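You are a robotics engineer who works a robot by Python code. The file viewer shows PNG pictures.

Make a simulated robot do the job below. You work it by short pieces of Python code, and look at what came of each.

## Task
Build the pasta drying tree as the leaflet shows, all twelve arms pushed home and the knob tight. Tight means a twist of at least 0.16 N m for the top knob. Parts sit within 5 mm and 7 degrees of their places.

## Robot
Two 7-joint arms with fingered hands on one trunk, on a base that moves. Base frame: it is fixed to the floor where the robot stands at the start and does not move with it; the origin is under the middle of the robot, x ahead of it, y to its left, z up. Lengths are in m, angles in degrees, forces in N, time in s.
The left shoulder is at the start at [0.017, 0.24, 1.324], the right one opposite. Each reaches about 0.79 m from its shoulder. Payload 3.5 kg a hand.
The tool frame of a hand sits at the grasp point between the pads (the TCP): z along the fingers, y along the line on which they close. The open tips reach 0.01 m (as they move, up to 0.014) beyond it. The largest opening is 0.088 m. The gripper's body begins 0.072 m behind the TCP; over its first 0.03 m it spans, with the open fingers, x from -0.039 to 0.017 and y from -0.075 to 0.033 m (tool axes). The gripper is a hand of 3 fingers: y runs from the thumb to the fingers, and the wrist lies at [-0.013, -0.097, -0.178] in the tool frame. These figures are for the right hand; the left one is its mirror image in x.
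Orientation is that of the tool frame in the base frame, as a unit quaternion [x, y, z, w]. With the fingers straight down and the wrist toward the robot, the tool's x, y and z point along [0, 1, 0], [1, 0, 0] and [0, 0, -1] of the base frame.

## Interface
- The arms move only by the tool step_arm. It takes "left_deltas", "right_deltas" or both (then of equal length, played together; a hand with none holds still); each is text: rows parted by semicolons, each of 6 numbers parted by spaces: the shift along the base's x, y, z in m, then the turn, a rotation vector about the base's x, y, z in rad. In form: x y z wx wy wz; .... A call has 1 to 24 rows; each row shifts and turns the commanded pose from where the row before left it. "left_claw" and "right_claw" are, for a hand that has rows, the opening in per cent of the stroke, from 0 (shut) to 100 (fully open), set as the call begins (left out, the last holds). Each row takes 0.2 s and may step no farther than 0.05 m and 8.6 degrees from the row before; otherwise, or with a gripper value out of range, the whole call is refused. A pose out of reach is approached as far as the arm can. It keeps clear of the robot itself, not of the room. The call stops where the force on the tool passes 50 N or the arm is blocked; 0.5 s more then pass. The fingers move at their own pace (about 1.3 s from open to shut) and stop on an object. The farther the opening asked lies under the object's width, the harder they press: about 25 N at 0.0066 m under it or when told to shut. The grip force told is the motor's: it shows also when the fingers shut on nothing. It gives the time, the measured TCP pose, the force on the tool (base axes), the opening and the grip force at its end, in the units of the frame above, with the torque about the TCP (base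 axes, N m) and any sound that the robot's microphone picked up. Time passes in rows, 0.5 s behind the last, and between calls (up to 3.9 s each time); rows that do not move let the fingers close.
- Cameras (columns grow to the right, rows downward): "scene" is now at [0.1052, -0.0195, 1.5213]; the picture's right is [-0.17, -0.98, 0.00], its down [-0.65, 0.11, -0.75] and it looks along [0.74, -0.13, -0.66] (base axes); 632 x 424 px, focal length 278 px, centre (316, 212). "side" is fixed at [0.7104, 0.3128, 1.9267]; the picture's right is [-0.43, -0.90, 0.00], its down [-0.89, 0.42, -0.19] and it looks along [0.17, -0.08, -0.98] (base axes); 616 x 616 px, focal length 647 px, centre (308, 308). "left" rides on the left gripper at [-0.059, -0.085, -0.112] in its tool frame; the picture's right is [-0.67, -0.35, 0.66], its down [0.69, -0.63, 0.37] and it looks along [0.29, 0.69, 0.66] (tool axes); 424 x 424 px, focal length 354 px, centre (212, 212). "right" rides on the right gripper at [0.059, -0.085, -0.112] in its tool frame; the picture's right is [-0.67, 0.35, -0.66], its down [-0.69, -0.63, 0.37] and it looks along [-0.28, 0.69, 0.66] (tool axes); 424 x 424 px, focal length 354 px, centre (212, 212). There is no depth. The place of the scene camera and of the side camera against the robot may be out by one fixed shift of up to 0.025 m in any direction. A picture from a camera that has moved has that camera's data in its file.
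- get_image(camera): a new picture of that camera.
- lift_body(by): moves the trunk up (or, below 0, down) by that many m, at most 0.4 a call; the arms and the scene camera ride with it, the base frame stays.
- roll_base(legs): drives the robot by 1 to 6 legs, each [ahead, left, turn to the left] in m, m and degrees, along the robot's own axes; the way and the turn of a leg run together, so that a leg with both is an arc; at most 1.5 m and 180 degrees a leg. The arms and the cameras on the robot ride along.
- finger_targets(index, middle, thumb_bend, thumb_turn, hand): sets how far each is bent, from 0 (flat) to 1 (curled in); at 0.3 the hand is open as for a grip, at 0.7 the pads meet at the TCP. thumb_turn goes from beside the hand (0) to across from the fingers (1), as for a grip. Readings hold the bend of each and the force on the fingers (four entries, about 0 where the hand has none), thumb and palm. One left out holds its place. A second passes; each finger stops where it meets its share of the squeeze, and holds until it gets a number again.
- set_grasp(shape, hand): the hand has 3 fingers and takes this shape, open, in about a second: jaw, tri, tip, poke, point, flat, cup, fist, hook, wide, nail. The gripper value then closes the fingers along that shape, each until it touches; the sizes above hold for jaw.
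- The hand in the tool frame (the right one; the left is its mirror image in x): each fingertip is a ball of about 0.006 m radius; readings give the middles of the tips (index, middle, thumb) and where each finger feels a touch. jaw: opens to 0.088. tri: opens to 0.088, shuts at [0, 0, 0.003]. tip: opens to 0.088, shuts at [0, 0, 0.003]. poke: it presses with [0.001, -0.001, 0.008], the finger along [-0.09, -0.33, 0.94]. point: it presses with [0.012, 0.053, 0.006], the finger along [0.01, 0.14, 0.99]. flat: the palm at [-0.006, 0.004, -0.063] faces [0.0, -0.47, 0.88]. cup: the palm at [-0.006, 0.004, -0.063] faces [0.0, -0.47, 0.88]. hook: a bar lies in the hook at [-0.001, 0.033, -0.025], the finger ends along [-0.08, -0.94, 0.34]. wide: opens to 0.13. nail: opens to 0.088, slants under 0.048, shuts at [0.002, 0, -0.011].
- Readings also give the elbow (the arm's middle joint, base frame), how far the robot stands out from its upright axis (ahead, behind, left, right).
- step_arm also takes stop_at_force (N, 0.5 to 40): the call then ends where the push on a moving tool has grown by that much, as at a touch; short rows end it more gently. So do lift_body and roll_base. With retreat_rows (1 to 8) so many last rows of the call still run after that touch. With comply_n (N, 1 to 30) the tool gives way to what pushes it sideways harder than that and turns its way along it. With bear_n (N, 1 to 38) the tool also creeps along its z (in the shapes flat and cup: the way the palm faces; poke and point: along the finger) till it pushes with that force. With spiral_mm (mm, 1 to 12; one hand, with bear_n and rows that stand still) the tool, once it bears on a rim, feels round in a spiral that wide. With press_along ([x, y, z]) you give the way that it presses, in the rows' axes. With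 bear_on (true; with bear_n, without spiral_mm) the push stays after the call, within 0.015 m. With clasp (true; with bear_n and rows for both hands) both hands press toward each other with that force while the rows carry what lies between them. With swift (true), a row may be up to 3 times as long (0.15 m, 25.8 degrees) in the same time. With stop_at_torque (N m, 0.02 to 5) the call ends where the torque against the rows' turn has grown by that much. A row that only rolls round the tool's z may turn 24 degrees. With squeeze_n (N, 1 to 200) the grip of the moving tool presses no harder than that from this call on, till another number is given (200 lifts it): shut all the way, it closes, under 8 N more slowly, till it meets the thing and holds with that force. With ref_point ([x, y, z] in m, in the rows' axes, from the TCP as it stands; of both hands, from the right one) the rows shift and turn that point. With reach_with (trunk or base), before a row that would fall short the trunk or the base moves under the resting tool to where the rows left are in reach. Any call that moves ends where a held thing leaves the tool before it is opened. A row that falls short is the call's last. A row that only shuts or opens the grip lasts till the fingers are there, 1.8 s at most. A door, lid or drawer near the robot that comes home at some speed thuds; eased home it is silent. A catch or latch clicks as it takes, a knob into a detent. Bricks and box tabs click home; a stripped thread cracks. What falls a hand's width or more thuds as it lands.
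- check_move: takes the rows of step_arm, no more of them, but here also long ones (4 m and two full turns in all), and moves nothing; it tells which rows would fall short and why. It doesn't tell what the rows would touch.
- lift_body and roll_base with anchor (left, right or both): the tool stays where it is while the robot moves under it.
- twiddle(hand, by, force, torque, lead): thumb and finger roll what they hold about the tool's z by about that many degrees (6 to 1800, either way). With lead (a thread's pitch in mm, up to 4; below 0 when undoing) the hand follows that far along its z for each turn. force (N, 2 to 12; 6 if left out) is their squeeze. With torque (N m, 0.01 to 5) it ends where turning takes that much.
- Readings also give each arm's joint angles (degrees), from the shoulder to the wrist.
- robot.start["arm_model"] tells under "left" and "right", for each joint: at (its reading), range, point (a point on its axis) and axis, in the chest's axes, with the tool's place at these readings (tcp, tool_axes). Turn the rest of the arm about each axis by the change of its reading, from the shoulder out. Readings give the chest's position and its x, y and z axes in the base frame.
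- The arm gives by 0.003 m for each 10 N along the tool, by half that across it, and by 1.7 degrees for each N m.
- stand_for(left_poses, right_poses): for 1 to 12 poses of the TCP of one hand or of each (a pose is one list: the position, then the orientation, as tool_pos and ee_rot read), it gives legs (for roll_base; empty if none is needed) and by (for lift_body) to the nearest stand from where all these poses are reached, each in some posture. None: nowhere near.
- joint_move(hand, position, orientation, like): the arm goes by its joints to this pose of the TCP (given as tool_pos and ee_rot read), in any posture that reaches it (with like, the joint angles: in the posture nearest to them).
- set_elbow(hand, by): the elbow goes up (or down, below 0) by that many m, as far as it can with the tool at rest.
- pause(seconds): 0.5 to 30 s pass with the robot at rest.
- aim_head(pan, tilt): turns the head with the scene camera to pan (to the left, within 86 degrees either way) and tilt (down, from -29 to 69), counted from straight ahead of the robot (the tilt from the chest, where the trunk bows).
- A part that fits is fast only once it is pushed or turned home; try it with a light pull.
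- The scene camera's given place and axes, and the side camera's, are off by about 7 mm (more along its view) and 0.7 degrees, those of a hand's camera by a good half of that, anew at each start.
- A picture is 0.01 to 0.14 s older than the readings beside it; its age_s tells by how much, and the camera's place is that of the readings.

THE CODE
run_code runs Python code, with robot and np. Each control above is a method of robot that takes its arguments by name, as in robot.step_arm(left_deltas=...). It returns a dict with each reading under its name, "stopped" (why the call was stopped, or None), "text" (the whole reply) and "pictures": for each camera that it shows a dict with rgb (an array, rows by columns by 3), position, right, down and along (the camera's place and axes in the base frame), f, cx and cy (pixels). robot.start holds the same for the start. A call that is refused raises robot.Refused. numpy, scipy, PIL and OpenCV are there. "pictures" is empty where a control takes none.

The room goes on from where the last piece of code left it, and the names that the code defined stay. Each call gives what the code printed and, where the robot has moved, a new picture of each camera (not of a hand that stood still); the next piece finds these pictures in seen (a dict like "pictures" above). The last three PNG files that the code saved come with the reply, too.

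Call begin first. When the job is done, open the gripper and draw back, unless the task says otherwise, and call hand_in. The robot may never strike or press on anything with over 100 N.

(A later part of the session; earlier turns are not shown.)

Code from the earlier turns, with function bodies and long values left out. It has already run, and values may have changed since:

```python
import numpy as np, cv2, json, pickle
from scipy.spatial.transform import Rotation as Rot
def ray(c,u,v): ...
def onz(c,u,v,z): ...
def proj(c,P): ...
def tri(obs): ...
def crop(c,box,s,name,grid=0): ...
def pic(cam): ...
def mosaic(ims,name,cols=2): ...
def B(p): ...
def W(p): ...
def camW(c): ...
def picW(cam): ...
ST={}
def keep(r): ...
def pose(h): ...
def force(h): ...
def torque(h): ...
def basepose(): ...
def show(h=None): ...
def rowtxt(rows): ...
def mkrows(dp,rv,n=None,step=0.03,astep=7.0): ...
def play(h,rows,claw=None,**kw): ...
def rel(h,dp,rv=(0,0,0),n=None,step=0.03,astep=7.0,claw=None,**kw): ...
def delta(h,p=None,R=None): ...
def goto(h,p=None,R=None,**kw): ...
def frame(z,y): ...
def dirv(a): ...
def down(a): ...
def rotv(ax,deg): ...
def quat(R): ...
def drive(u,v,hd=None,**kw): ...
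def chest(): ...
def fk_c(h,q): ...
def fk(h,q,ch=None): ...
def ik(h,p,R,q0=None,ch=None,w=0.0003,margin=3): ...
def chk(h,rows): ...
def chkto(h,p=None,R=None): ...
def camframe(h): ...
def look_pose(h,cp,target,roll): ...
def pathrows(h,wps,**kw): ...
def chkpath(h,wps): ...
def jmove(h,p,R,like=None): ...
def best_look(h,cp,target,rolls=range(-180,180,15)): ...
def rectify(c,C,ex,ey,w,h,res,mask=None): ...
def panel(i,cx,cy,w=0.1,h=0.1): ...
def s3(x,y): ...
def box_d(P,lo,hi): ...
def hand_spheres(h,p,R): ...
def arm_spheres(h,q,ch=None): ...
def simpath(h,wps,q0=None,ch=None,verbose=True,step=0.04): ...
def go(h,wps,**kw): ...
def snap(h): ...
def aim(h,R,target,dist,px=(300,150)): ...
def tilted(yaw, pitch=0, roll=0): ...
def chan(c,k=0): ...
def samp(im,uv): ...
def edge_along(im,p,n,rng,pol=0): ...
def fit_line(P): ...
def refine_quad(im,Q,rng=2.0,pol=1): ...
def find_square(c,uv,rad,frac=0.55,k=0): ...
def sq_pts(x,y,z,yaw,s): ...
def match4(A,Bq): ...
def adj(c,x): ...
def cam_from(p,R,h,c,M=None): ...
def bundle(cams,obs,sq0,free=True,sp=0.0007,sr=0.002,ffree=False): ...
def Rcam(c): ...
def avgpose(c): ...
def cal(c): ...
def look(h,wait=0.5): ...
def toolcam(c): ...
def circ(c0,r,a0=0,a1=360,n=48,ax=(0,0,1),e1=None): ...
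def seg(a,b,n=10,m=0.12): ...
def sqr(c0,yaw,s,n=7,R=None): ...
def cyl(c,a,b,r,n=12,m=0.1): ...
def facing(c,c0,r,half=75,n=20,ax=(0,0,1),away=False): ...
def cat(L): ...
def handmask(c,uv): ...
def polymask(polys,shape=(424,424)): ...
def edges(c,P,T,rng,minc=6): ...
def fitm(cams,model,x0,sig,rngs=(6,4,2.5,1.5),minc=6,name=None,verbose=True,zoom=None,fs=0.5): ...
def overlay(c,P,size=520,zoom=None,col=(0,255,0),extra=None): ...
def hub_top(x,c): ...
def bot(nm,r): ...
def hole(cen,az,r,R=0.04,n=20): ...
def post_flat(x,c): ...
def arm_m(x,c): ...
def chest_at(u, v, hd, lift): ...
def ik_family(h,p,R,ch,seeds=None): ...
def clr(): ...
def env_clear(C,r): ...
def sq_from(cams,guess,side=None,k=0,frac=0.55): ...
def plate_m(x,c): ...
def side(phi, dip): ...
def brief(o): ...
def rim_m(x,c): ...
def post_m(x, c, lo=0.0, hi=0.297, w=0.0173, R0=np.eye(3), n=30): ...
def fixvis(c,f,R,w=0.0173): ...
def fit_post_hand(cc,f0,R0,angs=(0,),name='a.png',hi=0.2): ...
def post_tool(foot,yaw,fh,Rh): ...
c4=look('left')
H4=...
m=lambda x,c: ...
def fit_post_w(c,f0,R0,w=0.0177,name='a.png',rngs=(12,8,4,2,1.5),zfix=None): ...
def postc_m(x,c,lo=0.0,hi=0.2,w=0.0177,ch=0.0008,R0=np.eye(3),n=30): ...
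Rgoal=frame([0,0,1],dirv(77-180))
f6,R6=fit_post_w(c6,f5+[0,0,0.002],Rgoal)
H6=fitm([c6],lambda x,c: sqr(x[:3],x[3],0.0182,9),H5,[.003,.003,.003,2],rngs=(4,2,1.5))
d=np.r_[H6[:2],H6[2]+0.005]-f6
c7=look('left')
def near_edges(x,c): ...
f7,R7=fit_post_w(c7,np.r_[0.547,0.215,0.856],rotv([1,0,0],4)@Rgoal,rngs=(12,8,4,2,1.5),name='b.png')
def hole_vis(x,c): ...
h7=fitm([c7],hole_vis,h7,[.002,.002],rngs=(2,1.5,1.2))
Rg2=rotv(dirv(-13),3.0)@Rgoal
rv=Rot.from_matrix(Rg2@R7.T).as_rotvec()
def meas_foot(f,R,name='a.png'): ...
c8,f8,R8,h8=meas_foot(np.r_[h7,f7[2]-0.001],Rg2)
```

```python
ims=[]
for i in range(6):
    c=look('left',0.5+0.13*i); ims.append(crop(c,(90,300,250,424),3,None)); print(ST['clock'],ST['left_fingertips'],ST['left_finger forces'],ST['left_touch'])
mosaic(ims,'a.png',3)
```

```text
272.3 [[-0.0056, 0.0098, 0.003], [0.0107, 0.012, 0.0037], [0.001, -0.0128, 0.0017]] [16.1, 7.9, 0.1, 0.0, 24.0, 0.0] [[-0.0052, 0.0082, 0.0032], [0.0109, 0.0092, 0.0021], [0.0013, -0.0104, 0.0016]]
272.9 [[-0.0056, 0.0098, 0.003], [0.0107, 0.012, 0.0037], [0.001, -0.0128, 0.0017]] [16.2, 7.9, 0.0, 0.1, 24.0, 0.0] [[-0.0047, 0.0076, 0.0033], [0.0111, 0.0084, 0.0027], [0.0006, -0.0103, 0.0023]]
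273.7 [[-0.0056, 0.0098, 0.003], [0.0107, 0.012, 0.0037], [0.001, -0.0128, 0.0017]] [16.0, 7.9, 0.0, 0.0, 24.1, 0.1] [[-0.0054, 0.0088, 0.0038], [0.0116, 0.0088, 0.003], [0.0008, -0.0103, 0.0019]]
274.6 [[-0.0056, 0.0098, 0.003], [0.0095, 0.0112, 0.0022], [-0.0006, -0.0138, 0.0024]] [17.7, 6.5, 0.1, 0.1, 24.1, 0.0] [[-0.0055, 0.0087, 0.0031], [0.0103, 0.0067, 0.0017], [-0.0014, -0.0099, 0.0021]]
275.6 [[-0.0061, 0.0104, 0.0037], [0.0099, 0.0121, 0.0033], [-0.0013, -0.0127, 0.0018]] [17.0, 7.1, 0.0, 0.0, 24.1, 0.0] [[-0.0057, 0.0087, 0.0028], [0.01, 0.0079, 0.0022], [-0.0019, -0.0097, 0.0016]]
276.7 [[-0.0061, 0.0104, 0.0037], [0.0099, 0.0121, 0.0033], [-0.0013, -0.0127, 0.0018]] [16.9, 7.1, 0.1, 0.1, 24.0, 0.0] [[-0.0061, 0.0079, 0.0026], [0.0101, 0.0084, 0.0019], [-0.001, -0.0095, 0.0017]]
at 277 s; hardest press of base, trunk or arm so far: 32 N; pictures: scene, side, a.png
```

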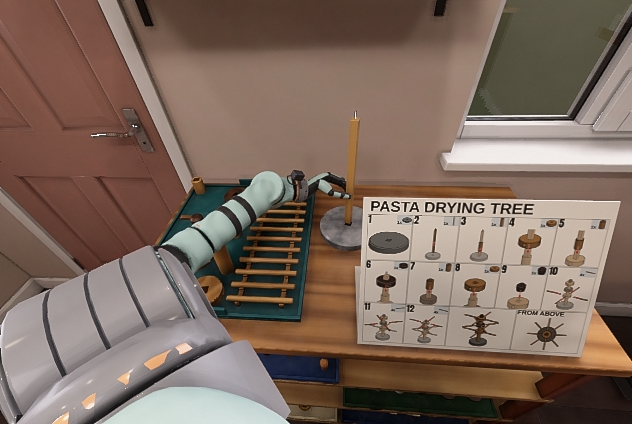

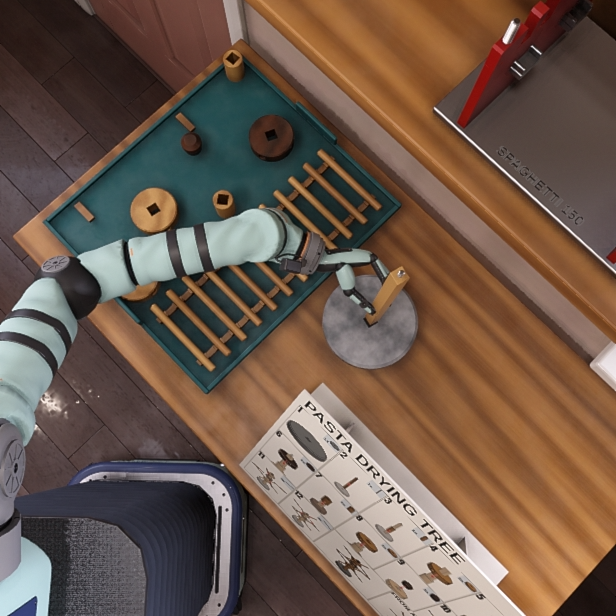

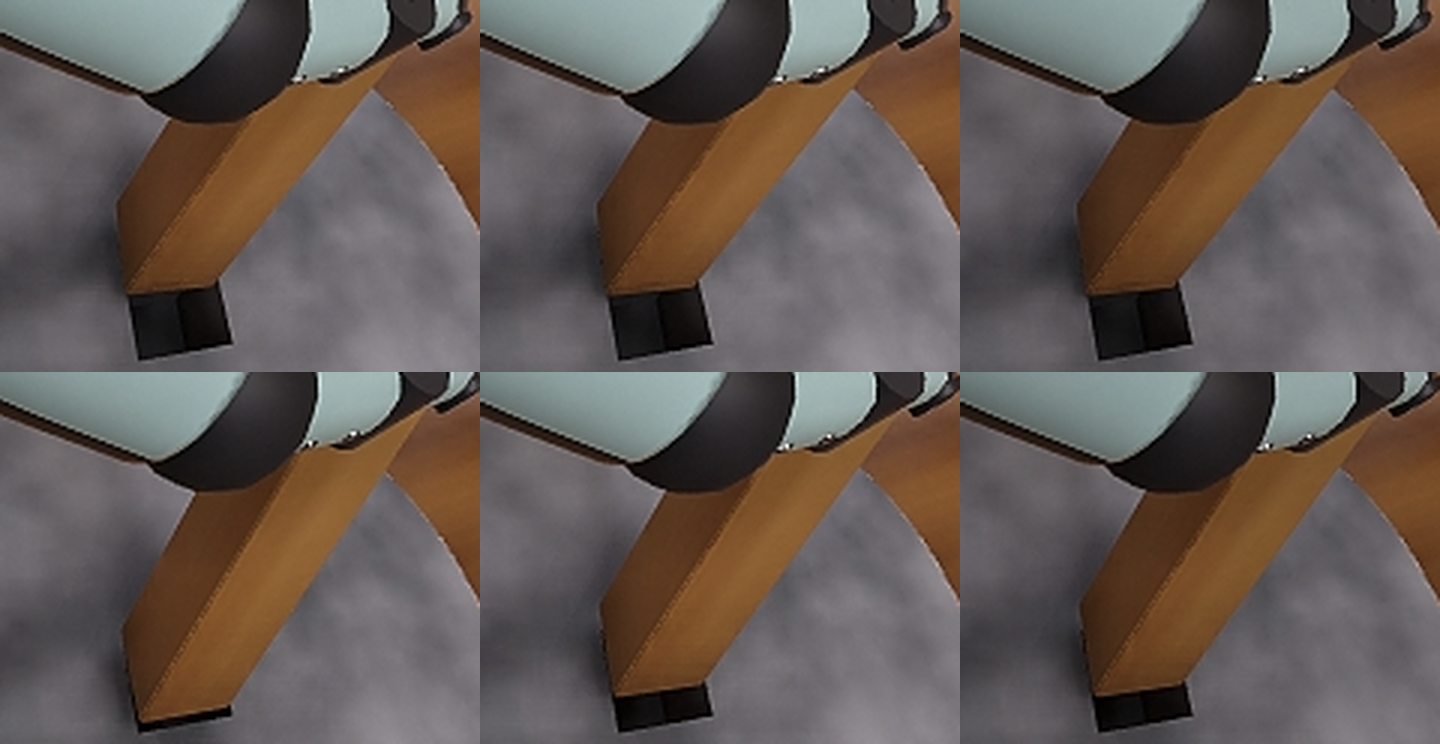

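```python
def score(c,Pp,T):
    e,n,ok=edges(c,Pp,T,1.5); return (np.abs(((proj(c,Pp)-e)*n).sum(1))[ok]<0.5).sum()
fh=c7['tR'].T@(f7-c7['tp']); Rh=c7['tR'].T@R7
def meas_post(c,angs=(-4,-2,0,2,4,6,8)):
    best=None
    for a in angs:
        Ra=rotv([0.3,0,-0.95],-a); f=c['tp']+c['tR']@(Ra@fh); R=c['tR']@Ra@Rh
        cc=fixvis(c,f,R); m=lambda x,c: postc_m(x,c,R0=R)
        x=fitm([cc],m,np.r_[f,0,0,0],[.002,.002,.002,.04,.04,.03],rngs=(6,3,1.5),verbose=False); s_=score(cc,*m(x,cc))
        if best is None or s_>best[0]: best=(s_,x[:3],Rot.from_rotvec(x[3:]).as_matrix()@R,a)
    s_,f,R,a=best; print('  score',s_,'a',a,'foot',f,'axis',R[:,2],'yaw %.1f'%(np.degrees(np.arctan2(R[1,1],R[0,1]))%90)); return f,R
def meas_hole(c,h0):
    def hv(x,c):
        Q=sq_pts(x[0],x[1],H6[2],H6[3],0.0182); uv=proj(c,Q)
        i_tl=np.argmin(uv[:,0]+uv[:,1]); i_bl=np.argmin(uv[:,0]-uv[:,1]); i_br=np.argmax(uv.sum(1))
        return cat([seg(Q[i_tl],Q[i_bl],9,0.1),seg(Q[i_bl],Q[i_br],9,0.1)])
    return fitm([c],hv,h0,[.002,.002],rngs=(1.5,1.2,1.0))
c=look('left'); c['mask']=c4['mask']; f,R=meas_post(c); h=meas_hole(c,h8); print('offset',h-f[:2],f[2]-H6[2])
overlay(c,sqr(np.r_[h,H6[2]],H6[3],0.0182)[0],800,zoom=70,extra=sqr(f+[0,0,0.0008],0,0.0177,9,R=R)[0]).save('a.png')
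```

```text
score 82 a -4 foot [0.5469 0.2045 0.856 ] axis [-0.0151 -0.0117  0.9998] yaw 76.4
fit [0.5452 0.2083] sd [0.0002 0.0001] n 18 med|r| 0.17 inl 1.00
offset [-0.0017  0.0037] 0.004996686835225916
at 277 s; hardest press of base, trunk or arm so far: 32 N; pictures: scene, side, a.png
```

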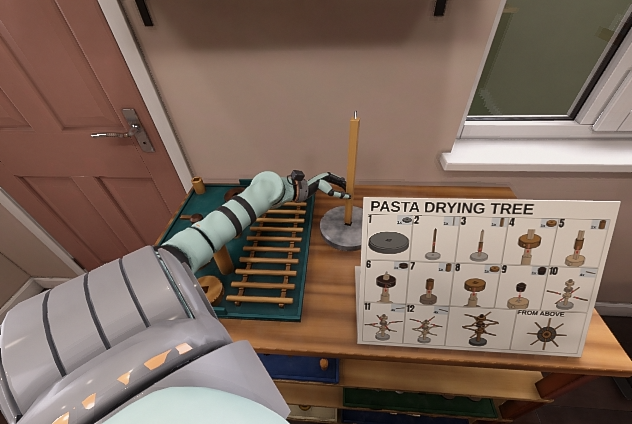

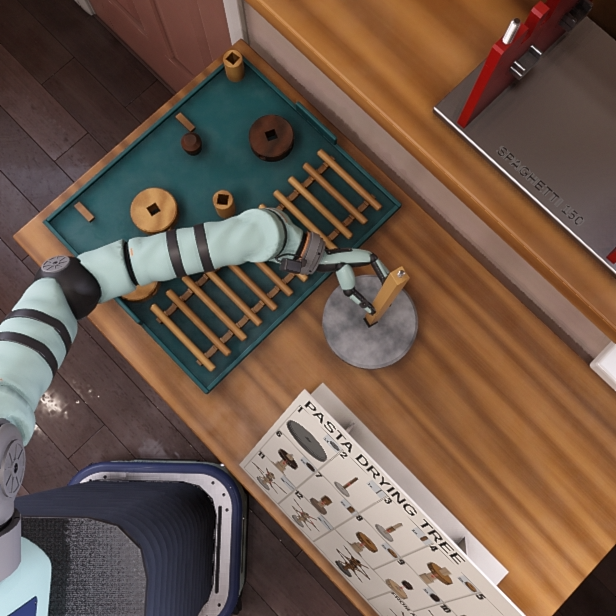

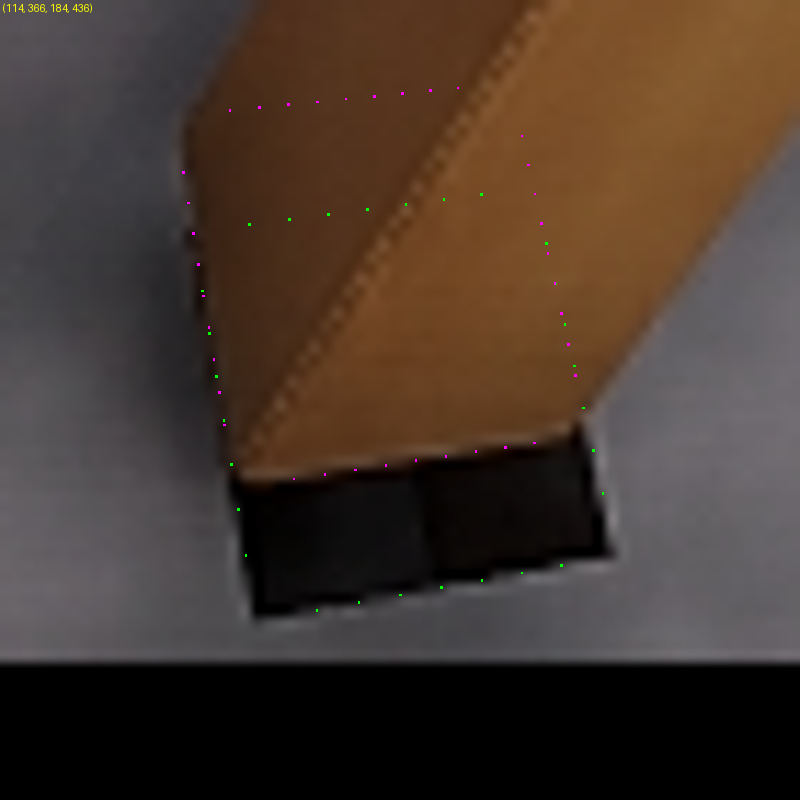

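```python
e1=dirv(-13)[:2]; e2=dirv(77)[:2]
off=h-f[:2]; hh=f[2]-H6[2]
for it in range(5):
    r=rel('left',np.r_[off,0.0022-hh],n=4)
    c=look('left',0); c['mask']=c4['mask']; f,R=meas_post(c,angs=(-8,-6,-4,-2,0,2))
    h=meas_hole(c,h8)
    if np.linalg.norm(h-h8)>0.0012: h=h8.copy()
    off=h-f[:2]; hh=f[2]-H6[2]; print('offset',off@e1,off@e2,'h',hh)
    if abs(off@e1)<0.0007 and abs(off@e2)<0.001:
        r=rel('left',[off[0]/2,off[1]/2,-0.002],n=1)
        r=rel('left',[0,0,-0.008],n=4,stop_at_force=3); show('left'); break
c=look('left',0); c['mask']=c4['mask']; print('tcp',c['tp'],'foot by hand',c['tp']+c['tR']@fh)
crop(c,(100,340,200,424),8,'a.png')
```

```text
score 73 a 2 foot [0.5438 0.2099 0.8499] axis [-0.0178 -0.0113  0.9998] yaw 76.3
fit [0.5443 0.2082] sd [0.0001 0.0001] n 18 med|r| 0.17 inl 0.94
offset 0.0008329641407912329 -0.0015584484976640363 h -0.0010759591069948726
  score 84 a -4 foot [0.5443 0.2074 0.8569] axis [-0.0125 -0.0121  0.9998] yaw 76.2
fit [0.5448 0.2092] sd [0.0001 0.0001] n 18 med|r| 0.14 inl 1.00
offset 5.992644010569181e-05 0.0018019379386895493 h 0.005876033472558384
  score 80 a 2 foot [0.5464 0.213  0.8518] axis [-0.0262 -0.0469  0.9986] yaw 77.1
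fit [0.5453 0.2083] sd [0.0002 0.0005] n 11 med|r| 0.05 inl 1.00
offset -4.034617521838774e-05 -0.004838514424854215 h 0.000755658791081304
  score 80 a 2 foot [0.5456 0.2092 0.8529] axis [-0.0257 -0.0538  0.9982] yaw 77.1
fit [0.5446 0.2079] sd [0.0001 0.0001] n 18 med|r| 0.12 inl 1.00
offset -0.0006342857004075612 -0.0015118831737115704 h 0.0018314773066260281
  score 81 a 2 foot [0.5426 0.204  0.8545] axis [-0.0072 -0.0202  0.9998] yaw 76.6
fit [0.5447 0.2088] sd [0.0001 0.0002] n 10 med|r| 0.05 inl 1.00
offset 0.0009608773069662584 0.005174746653827112 h 0.0034849786794003412
tcp [0.5426 0.1994 0.9497] foot by hand [0.543  0.207  0.8549]
at 283 s; hardest press of base, trunk or arm so far: 32 N; pictures: scene, side, a.png
```

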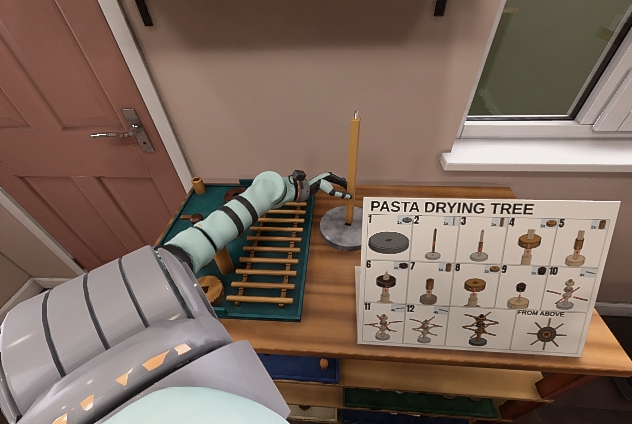

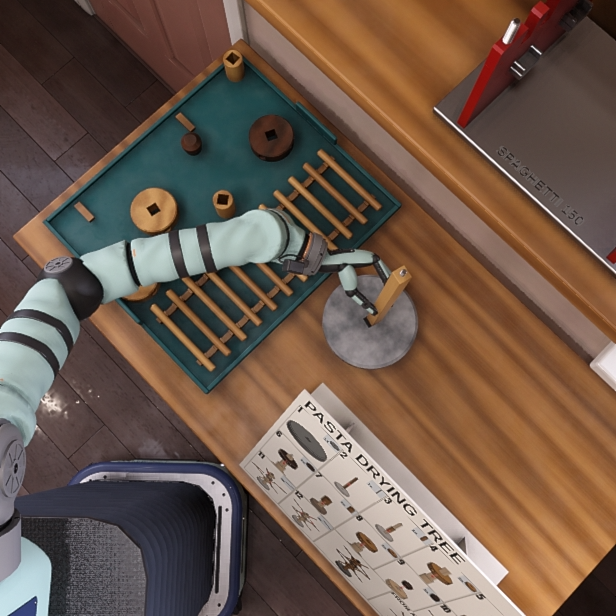

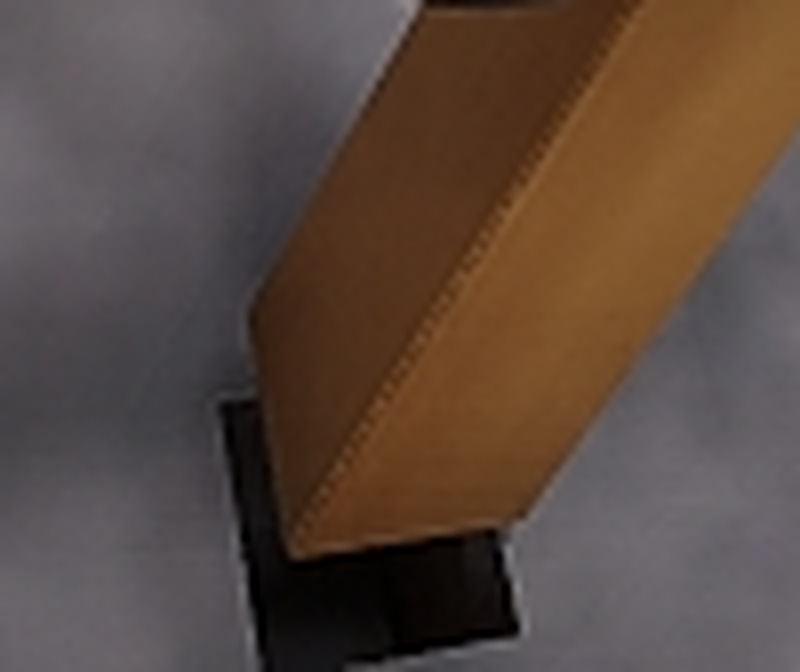

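```python
E1=dirv(-13);E2=dirv(77)
lean=-E2*np.radians(3.5)-E1*np.radians(2.0); rv=np.cross([0,0,1],lean)
c=look('left',0); fo=c['tp']+c['tR']@fh
HC=np.array([0.5449,0.2083,0.851])
d=HC+0.003*E2+0.0015*E1+[0,0,0.004]-fo
r=rel('left',d,rv,n=6,ref_point=fo-c['tp'])
c=look('left',0.5); c['mask']=c4['mask']; f,R=meas_post(c,angs=(-6,-4,-2,0,2)); print('foot-hole e1,e2',(f-HC)@E1,(f-HC)@E2, 'by hand',c['tp']+c['tR']@fh-HC)
a=crop(c,(100,340,200,424),6,None)
r=rel('left',[0,0,-0.009],n=12,stop_at_force=1.5)
c=look('left',0.5); c['mask']=c4['mask']; print(ST['left_mean force'],'tcp',c['tp']); f,R=meas_post(c,angs=(-6,-4,-2,0,2)); print('foot-hole e1,e2',(f-HC)@E1,(f-HC)@E2, 'by hand',c['tp']+c['tR']@fh-HC)
mosaic([a,crop(c,(100,340,200,424),6,None)],'a.png')
```

```text
score 81 a 2 foot [0.5459 0.2072 0.8536] axis [-0.055  -0.0611  0.9966] yaw 76.6
foot-hole e1,e2 0.001218311775488704 -0.0008006746589622372 by hand [0.0012 0.0023 0.0035]
[0.27, -0.06, -0.68] tcp [0.5414 0.1986 0.9402]
  score 74 a -6 foot [0.5448 0.2087 0.8481] axis [-0.0461 -0.0827  0.9955] yaw 76.9
foot-hole e1,e2 -0.0001849553731333737 0.0004138867160544962 by hand [ 0.0017  0.0024 -0.005 ]
at 288 s; hardest press of base, trunk or arm so far: 32 N; pictures: scene, left, side, a.png
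```

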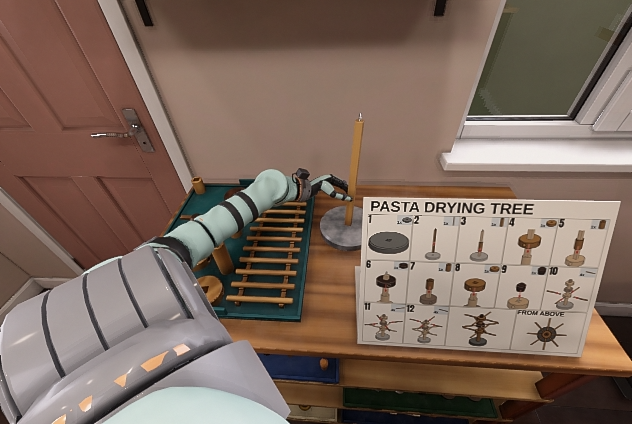

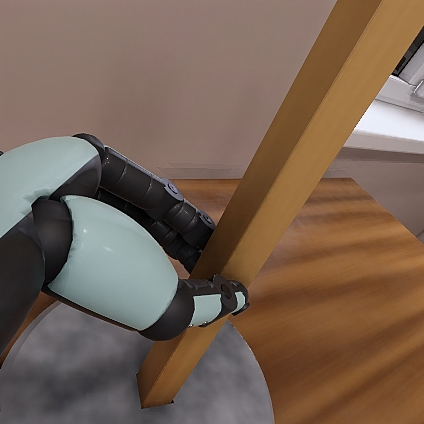

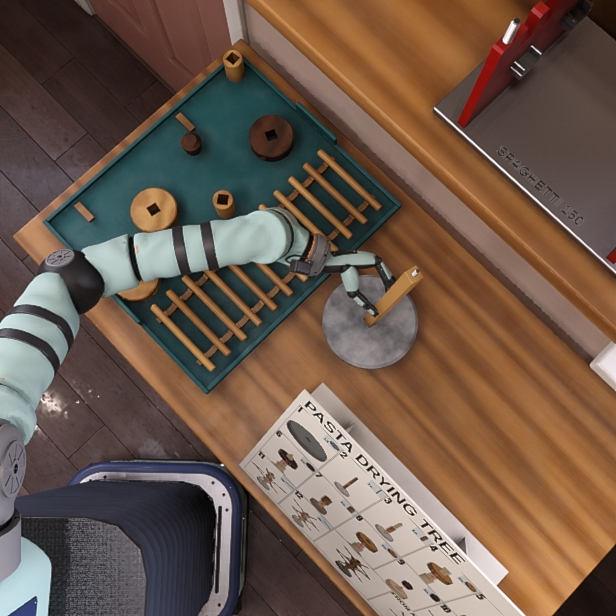

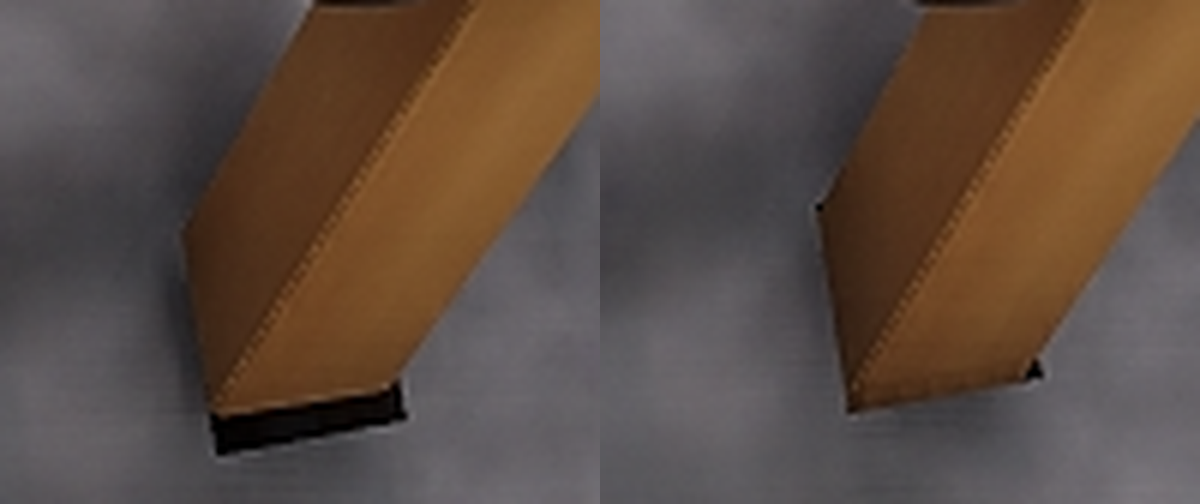

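```python
rv=Rot.from_matrix(frame([0,0,1],dirv(77-180))@R.T).as_rotvec(); print(np.degrees(rv))
r=rel('left',[0,0,-0.002],rv,n=8,ref_point=np.r_[HC[:2],0.85]-c['tp'],stop_at_force=4); show('left')
r=rel('left',[0,0,-0.026],n=13,stop_at_force=6); show('left')
c=look('left',0.5); print(ST['left_mean force'],'tcp',c['tp'],'foot by hand',c['tp']+c['tR']@fh)
```

```text
[-4.7482  2.6397  0.1548]
left p [0.5453 0.206  0.9384] y [-0.202 -0.979  0.006] z [-0.919  0.188 -0.345] F [-0.3  0.1 -1. ] T [ 0.02 -0.02  0.05] open 0.0099 grip 25.4 q [0.0, 47.4, 11.6, 80.2, 122.6, -40.8, 17.6]
STOPPED: stopped in row 10 (left hand): the force on the tool changed by as much as was asked; the commanded pose now lies on the row's line, as far along as the tool got
left p [0.546  0.2046 0.9245] y [-0.202 -0.979  0.006] z [-0.919  0.188 -0.345] F [0.5 0.3 0.9] T [ 0.02  0.   -0.02] open 0.01 grip 24.9 q [0.8, 45.2, 12.2, 77.5, 123.5, -42.4, 14.5]
[0.04, 0.22, 1.37] tcp [0.5466 0.2057 0.9239] foot by hand [0.5475 0.2097 0.8289]
at 293 s; hardest press of base, trunk or arm so far: 32 N; pictures: scene, left, side
```

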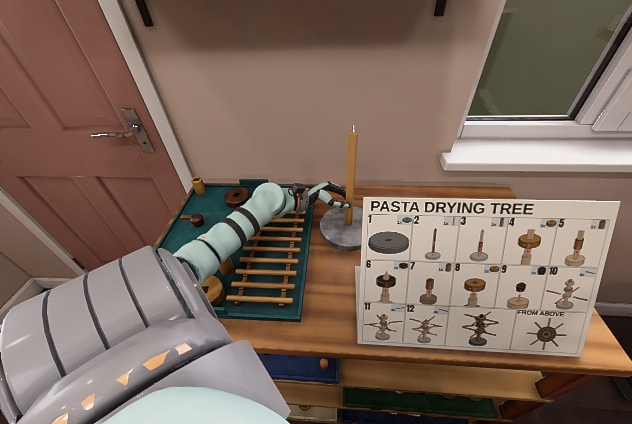

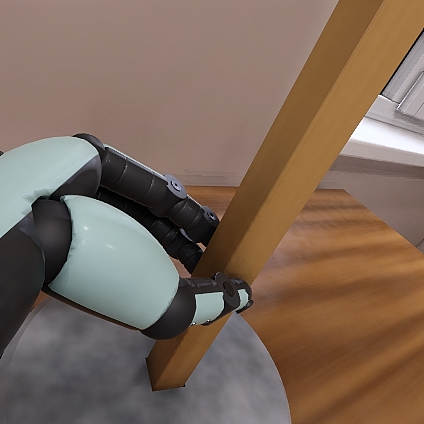

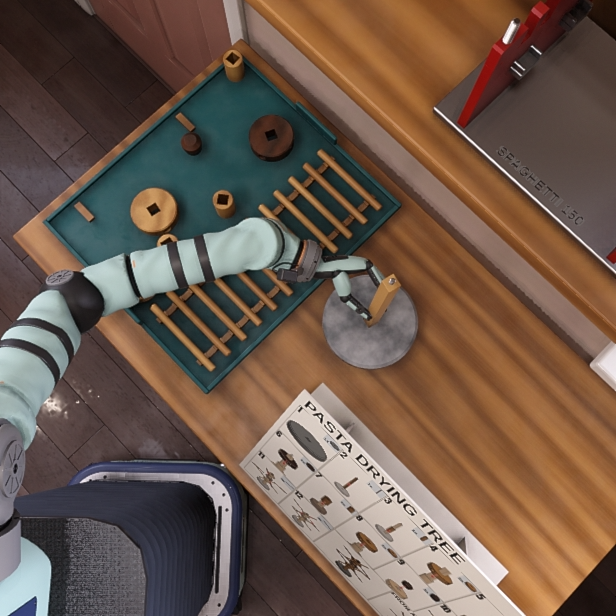

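```python
s_a=picW('side'); sc_a=picW('scene')
for F in (10,16):
    r=rel('left',[0,0,0],n=8,bear_n=F,press_along=[0,0,-1]); show('left'); print(ST['left_fingertips'],ST['left_touch'],ST['left_finger forces'])
    print([l for l in r['text'].split('\n') if not l.startswith(('left_','right_','chest','stands','robot','head','trunk'))])
s_b=picW('side'); sc_b=picW('scene')
mosaic([crop(s_a,(350,260,420,330),8,None),crop(s_b,(350,260,420,330),8,None),crop(sc_a,(330,110,370,150),14,None),crop(sc_b,(330,110,370,150),14,None)],'a.png')
```

```text
left p [0.5459 0.2051 0.9244] y [-0.2   -0.98   0.012] z [-0.921  0.184 -0.343] F [-0.3 -0.3 10. ] T [-0.06  0.04 -0.02] open 0.0101 grip 25.2 q [1.2, 44.8, 12.5, 76.9, 123.8, -42.8, 13.8]
[[-0.0055, 0.0109, 0.0042], [0.0105, 0.0112, 0.0033], [-0.0023, -0.0137, 0.0018]] [[-0.0049, 0.0081, 0.0042], [0.0092, 0.0082, 0.0033], [-0.0025, -0.0094, 0.0025]] [16.1, 8.4, 0.0, 0.1, 23.6, 0.0]
['clock: 295.2', "left joints allow a turn about the tool's z of: [60.0, -130.0]", 'hardest press of base, trunk or arm so far: 32 N', 'stops so far: 3']
left p [0.5459 0.2058 0.9239] y [-0.202 -0.979  0.013] z [-0.922  0.186 -0.34 ] F [ 0.   0.1 15.2] T [-0.04  0.06 -0.05] open 0.0102 grip 25.2 q [1.4, 44.5, 12.7, 76.5, 124.0, -43.1, 13.3]
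[[-0.0055, 0.0109, 0.0042], [0.0105, 0.0112, 0.0033], [-0.0018, -0.0129, 0.0024]] [[-0.0048, 0.0079, 0.0036], [0.0106, 0.0083, 0.0028], [-0.0021, -0.0101, 0.0018]] [16.1, 8.7, 0.0, 0.1, 24.0, 0.0]
['clock: 297.0', "left joints allow a turn about the tool's z of: [60.0, -130.0]", 'hardest press of base, trunk or arm so far: 32 N', 'stops so far: 3']
at 297 s; hardest press of base, trunk or arm so far: 32 N; pictures: scene, side, a.png
```

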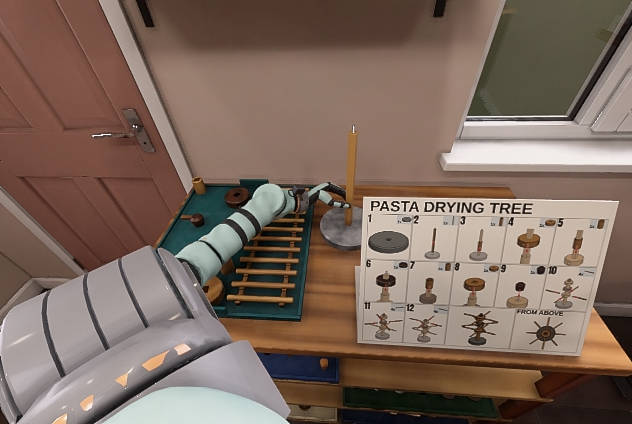

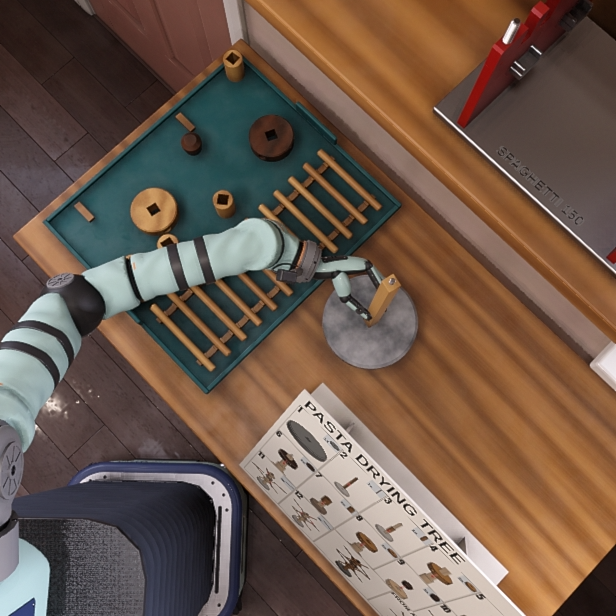

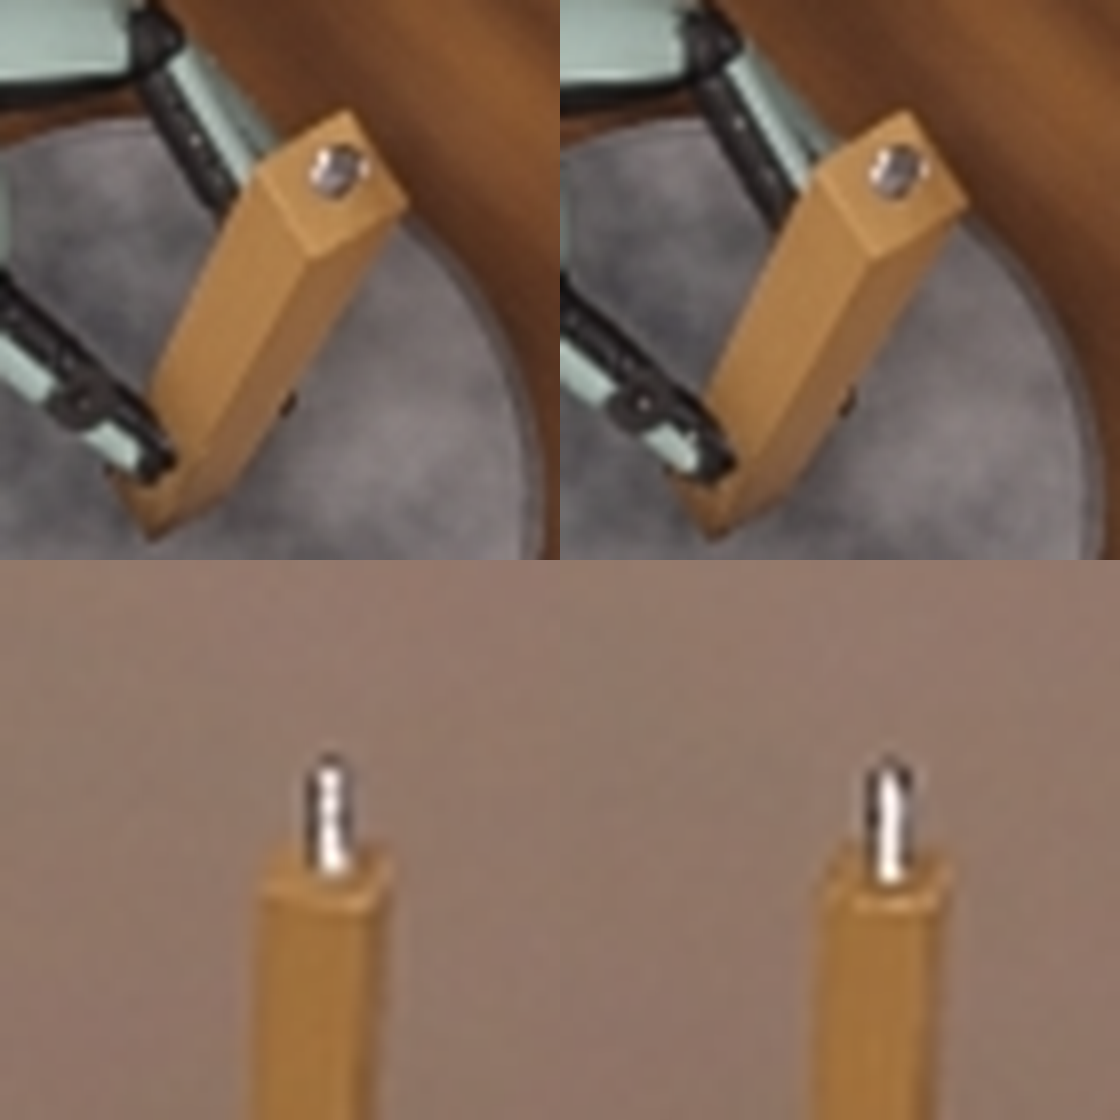

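```python
for cc,hh_,px in [(c4,np.r_[H4[:2],0.8504,H4[2]],(202,383.5)),(c8,np.r_[h8,H6[2],H6[3]],(149.2,399.6))]:
    Q=sq_pts(hh_[0],hh_[1],hh_[2],hh_[3],0.0182); far=Q[np.argmax(np.linalg.norm(Q-cc['position'],axis=1))]
    ds=np.arange(0.005,0.035,0.0005); e=[np.linalg.norm(proj(cc,far-[0,0,d_])-px) for d_ in ds]; print('depth',ds[np.argmin(e)],min(e))
c=look('left'); print(ST['left_mean force'],c['tp'])
mosaic([crop(c4,(185,355,235,405),12,None,10),crop(c8,(122,380,172,424),12,None,10)],'a.png')
s_b=picW('side'); sc_b=picW('scene')
print(tri([(s_b,350+(888-560)/8,260+185/8),(sc_b,330+(888-560)/14,110+(882-560)/14)]))
```

```text
depth 0.021499999999999988 0.1808081100824631
depth 0.020499999999999987 0.33661472363864686
[0.43, -1.1, 14.67] [0.5462 0.2062 0.9234]
(array([0.5324, 0.2029, 1.1349]), [array([-0.2, -0.2]), array([0.1, 0. ])])
at 298 s; hardest press of base, trunk or arm so far: 32 N; pictures: scene, side, a.png
```

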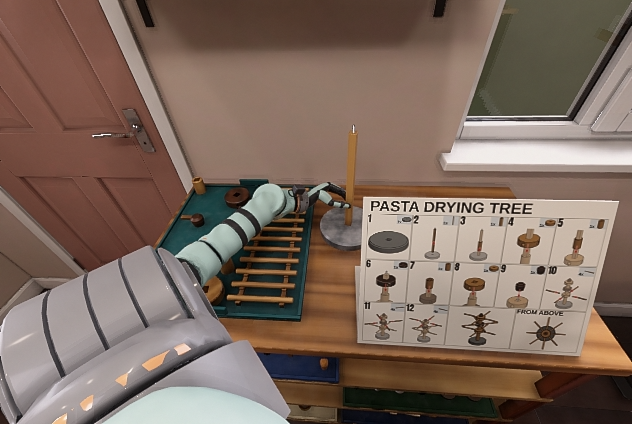

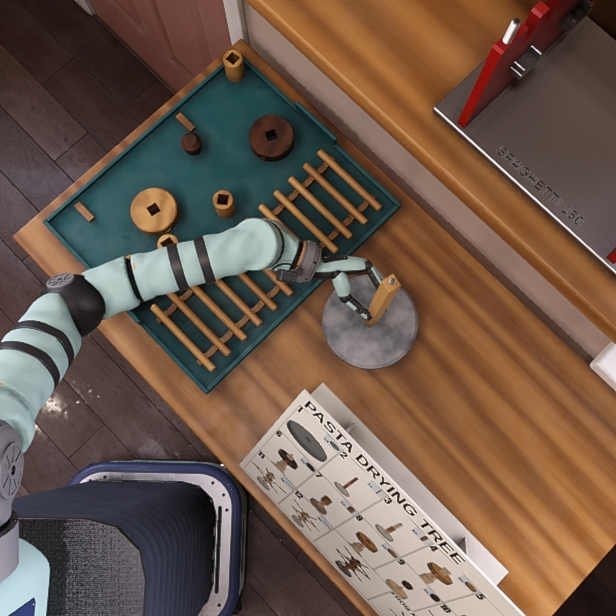

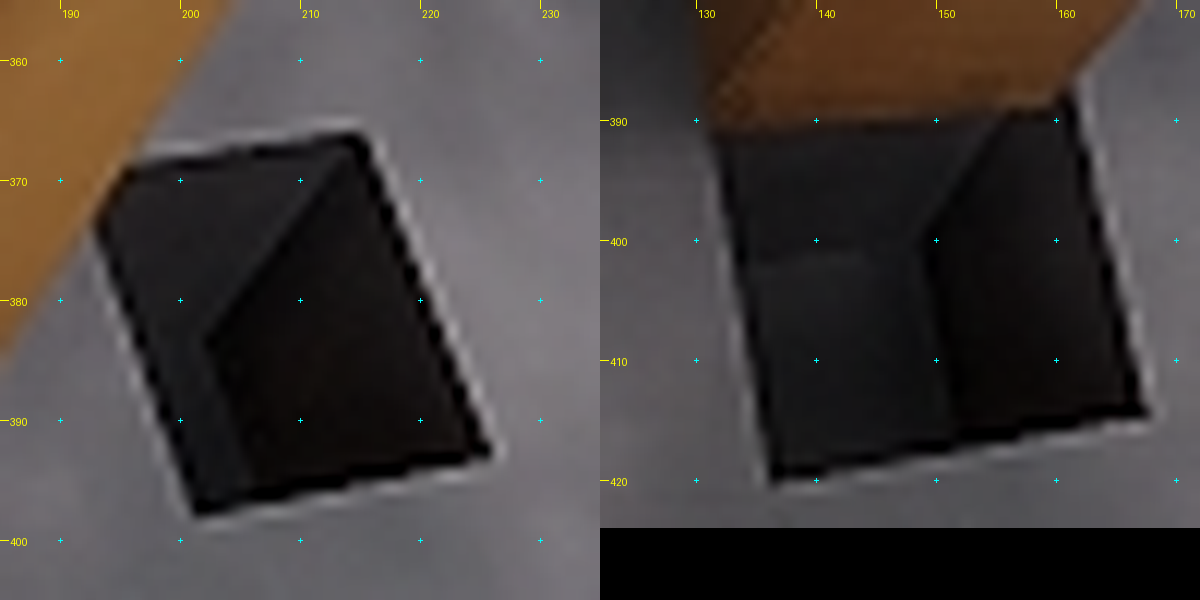

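```python
for i in range(5):
    r=rel('left',[0,0,0.0012],n=1); r=keep(robot.pause(seconds=0.5)); print(ST['left_mean force'],pose('left')[0])
    if ST['left_mean force'][2]<-4: break
```

```text
[-0.04, -0.76, 14.67] [0.5459 0.2062 0.9243]
[0.51, -0.18, 11.21] [0.5451 0.2066 0.9234]
[-0.33, 0.41, 9.14] [0.545  0.2065 0.9231]
[-0.33, 1.02, 6.13] [0.5451 0.2064 0.9234]
[-0.19, 1.02, 4.0] [0.5451 0.2063 0.9236]
at 302 s; hardest press of base, trunk or arm so far: 32 N; pictures: scene, side
```

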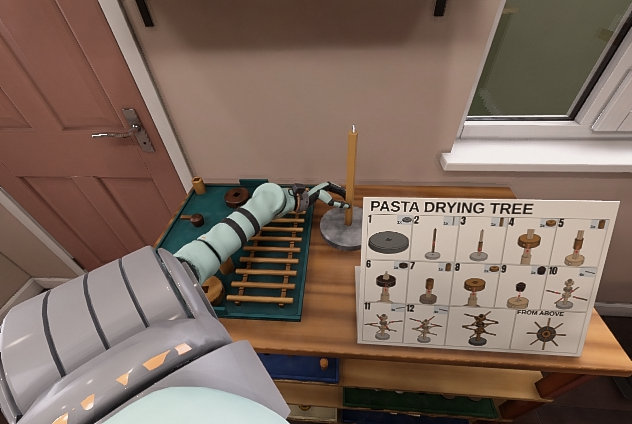

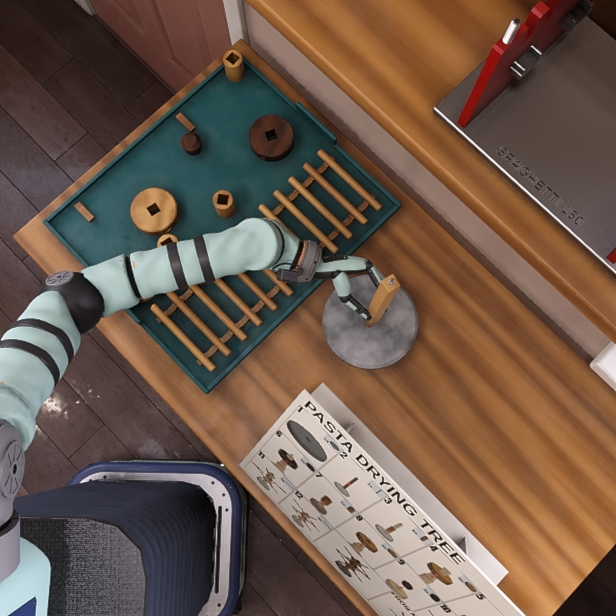

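```python
for i in range(6):
    r=rel('left',[0,0,0.0012],n=1); r=keep(robot.pause(seconds=0.5)); print(ST['left_mean force'],pose('left')[0])
    if ST['left_mean force'][2]<-4: break
```

```text
[-0.36, 1.67, 1.5] [0.5446 0.2075 0.925 ]
[-0.25, 1.28, -0.88] [0.5457 0.2062 0.9257]
[-0.12, 1.18, -0.14] [0.5456 0.2064 0.9262]
[0.16, 0.68, -1.33] [0.5444 0.2077 0.9266]
[0.13, 1.53, -0.8] [0.5455 0.2067 0.9293]
[0.34, 0.32, -1.01] [0.5448 0.2065 0.9298]
at 308 s; hardest press of base, trunk or arm so far: 32 N; pictures: scene, left, side
```

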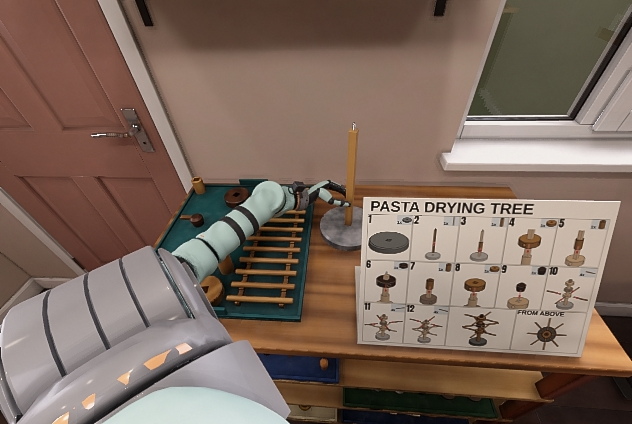

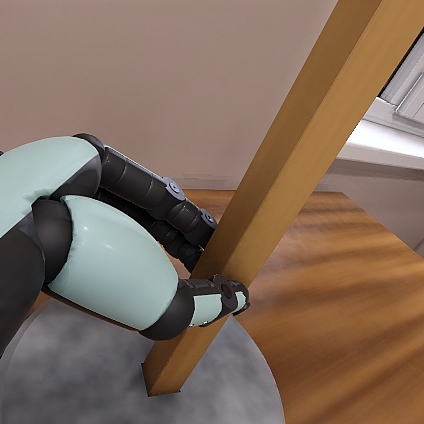

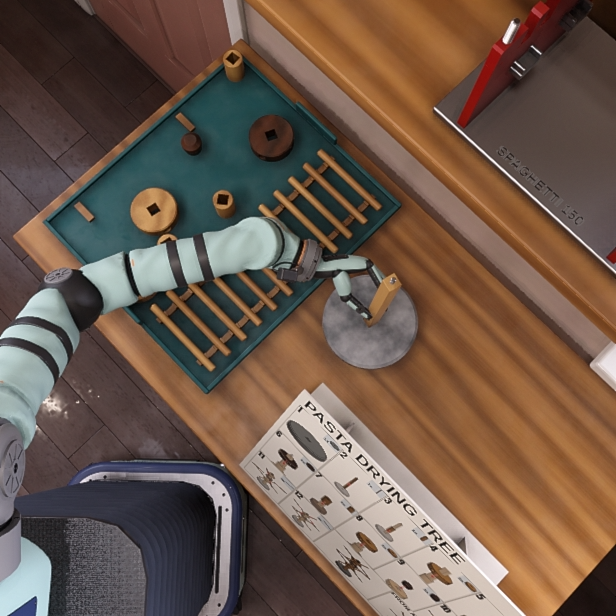

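```python
r=rel('left',[0,0,-0.008],n=8,stop_at_force=4); show('left')
r=rel('left',[0,0,0],n=10,bear_n=24,press_along=[0,0,-1]); show('left'); print(ST['left_touch'])
r=rel('left',[0,0,0],n=10,bear_n=1.5,press_along=[0,0,-1]); show('left'); print(ST['left_touch'])
r=rel('left',[0,0,0],n=4,claw=60); show('left')
r=rel('left',E1*0.06+[0,0,0.02],n=5); show('left')
```

```text
STOPPED: stopped in row 8 (left hand): the force on the tool changed by as much as was asked; the commanded pose now lies on the row's line, as far along as the tool got
left p [0.5456 0.2058 0.9244] y [-0.2   -0.98   0.009] z [-0.921  0.185 -0.344] F [-0.1  0.6  0.5] T [ 0.03 -0.    0.02] open 0.0098 grip 25.3 q [0.8, 45.0, 12.4, 77.6, 123.3, -42.4, 14.6]
left p [0.5465 0.2073 0.9145] y [-0.201 -0.979  0.021] z [-0.924  0.182 -0.338] F [ 0.9 -0.8 18.7] T [-0.16  0.1  -0.04] open 0.0112 grip 24.2 q [1.9, 43.0, 13.4, 74.9, 124.6, -44.2, 11.3]
[[-0.0039, 0.0081, 0.0037], [0.009, 0.008, 0.0023], [-0.0056, -0.0107, 0.002]]
left p [0.5442 0.2064 0.9169] y [-0.2   -0.98   0.009] z [-0.921  0.185 -0.343] F [-0.3 -0.5 -1.1] T [-0.02 -0.03  0.01] open 0.011 grip 24.6 q [1.1, 44.0, 12.8, 76.6, 123.5, -43.1, 13.3]
[[-0.005, 0.0083, 0.0042], [0.0089, 0.0079, 0.0029], [-0.0053, -0.0098, 0.0019]]
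left p [0.5442 0.2061 0.9169] y [-0.2   -0.98   0.009] z [-0.921  0.185 -0.343] F [-0.9 -0.3 -0.7] T [0.02 0.03 0.03] open 0.0527 grip 0.1 q [1.2, 44.0, 12.7, 76.5, 123.5, -43.2, 13.3]
left p [0.6044 0.1919 0.9389] y [-0.2   -0.98   0.009] z [-0.921  0.185 -0.343] F [-0.1 -1.3 -0.4] T [-0.02 -0.   -0.01] open 0.0527 grip 0.1 q [-2.0, 47.6, 19.1, 73.4, 131.0, -51.7, 12.8]
at 319 s; hardest press of base, trunk or arm so far: 32 N; pictures: scene, left, side
```

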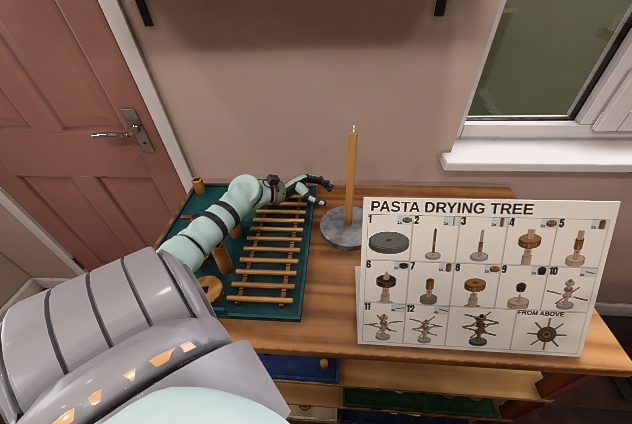

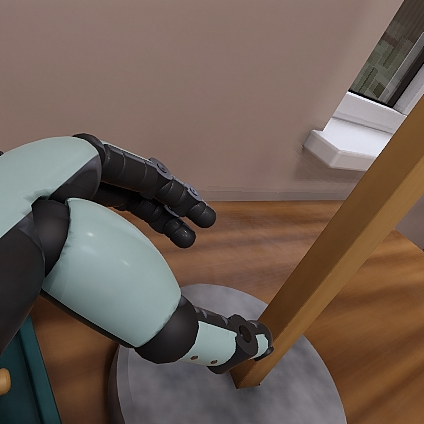

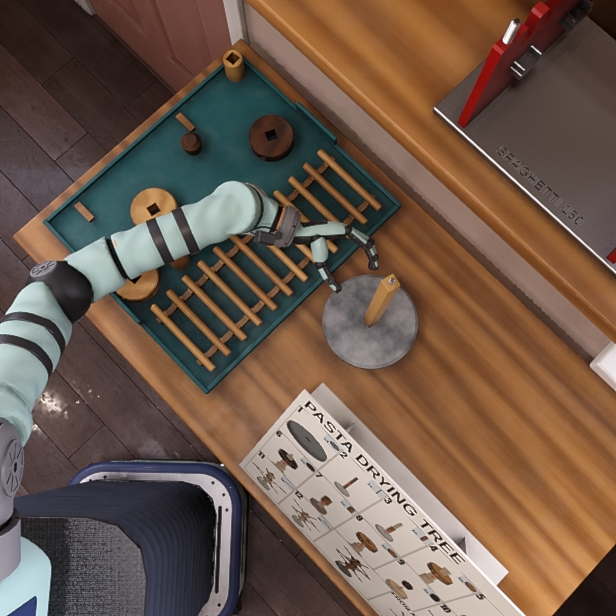

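```python
keep(robot.set_grasp(shape='fist',hand='left'))
TOP=np.array([0.545,0.208,1.127])
V=[]
plan=[]
for R,dist,px in [(side(-10,30),0.2,(310,230)),(side(5,50),0.2,(300,180)),(side(35,45),0.2,(310,200))]:
    plan.append((aim('left',R,TOP,dist,px),R))
wps=[([0.64,0.19,1.03],side(-10,25))]+plan
simpath('left',wps)
for p,R in plan: print(p-TOP)
```

```text
[0.64 0.19 1.03] [-12.  62.  24.  85. 129. -48.  28.] err 0.000 0.0 {'counter': 0.147, 'wall': 0.151, 'shelf': 0.245, 'leaf': 0.186, 'long': 0.066, 'tray': 0.114} elbow [0.92 0.53 1.09]
   [0.612 0.219 1.126] [-25.  77.  33. 100. 122. -40.  49.] err 0.000 0.0 {'counter': 0.241, 'wall': 0.165, 'shelf': 0.159, 'leaf': 0.146, 'long': 0.161, 'tray': 0.207} elbow [0.95 0.52 1.18]
   [0.605 0.255 1.129] [-35.  84.  45. 120.  81. -60. 105.] err 0.000 0.0 {'counter': 0.291, 'wall': 0.203, 'shelf': 0.157, 'leaf': 0.109, 'long': 0.24, 'tray': 0.258} elbow [0.96 0.52 1.22]
   [0.581 0.273 1.131] [-12.  89.  21. 135.  70. -99. 169.] err 0.000 0.1 {'counter': 0.295, 'wall': 0.238, 'shelf': 0.194, 'leaf': 0.074, 'long': 0.257, 'tray': 0.262} elbow [0.92 0.48 1.22]
[ 0.0675  0.0107 -0.001 ]
[0.0604 0.0473 0.0017]
[0.0357 0.0648 0.0037]
at 320 s; hardest press of base, trunk or arm so far: 32 N; pictures: scene, left, side
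```

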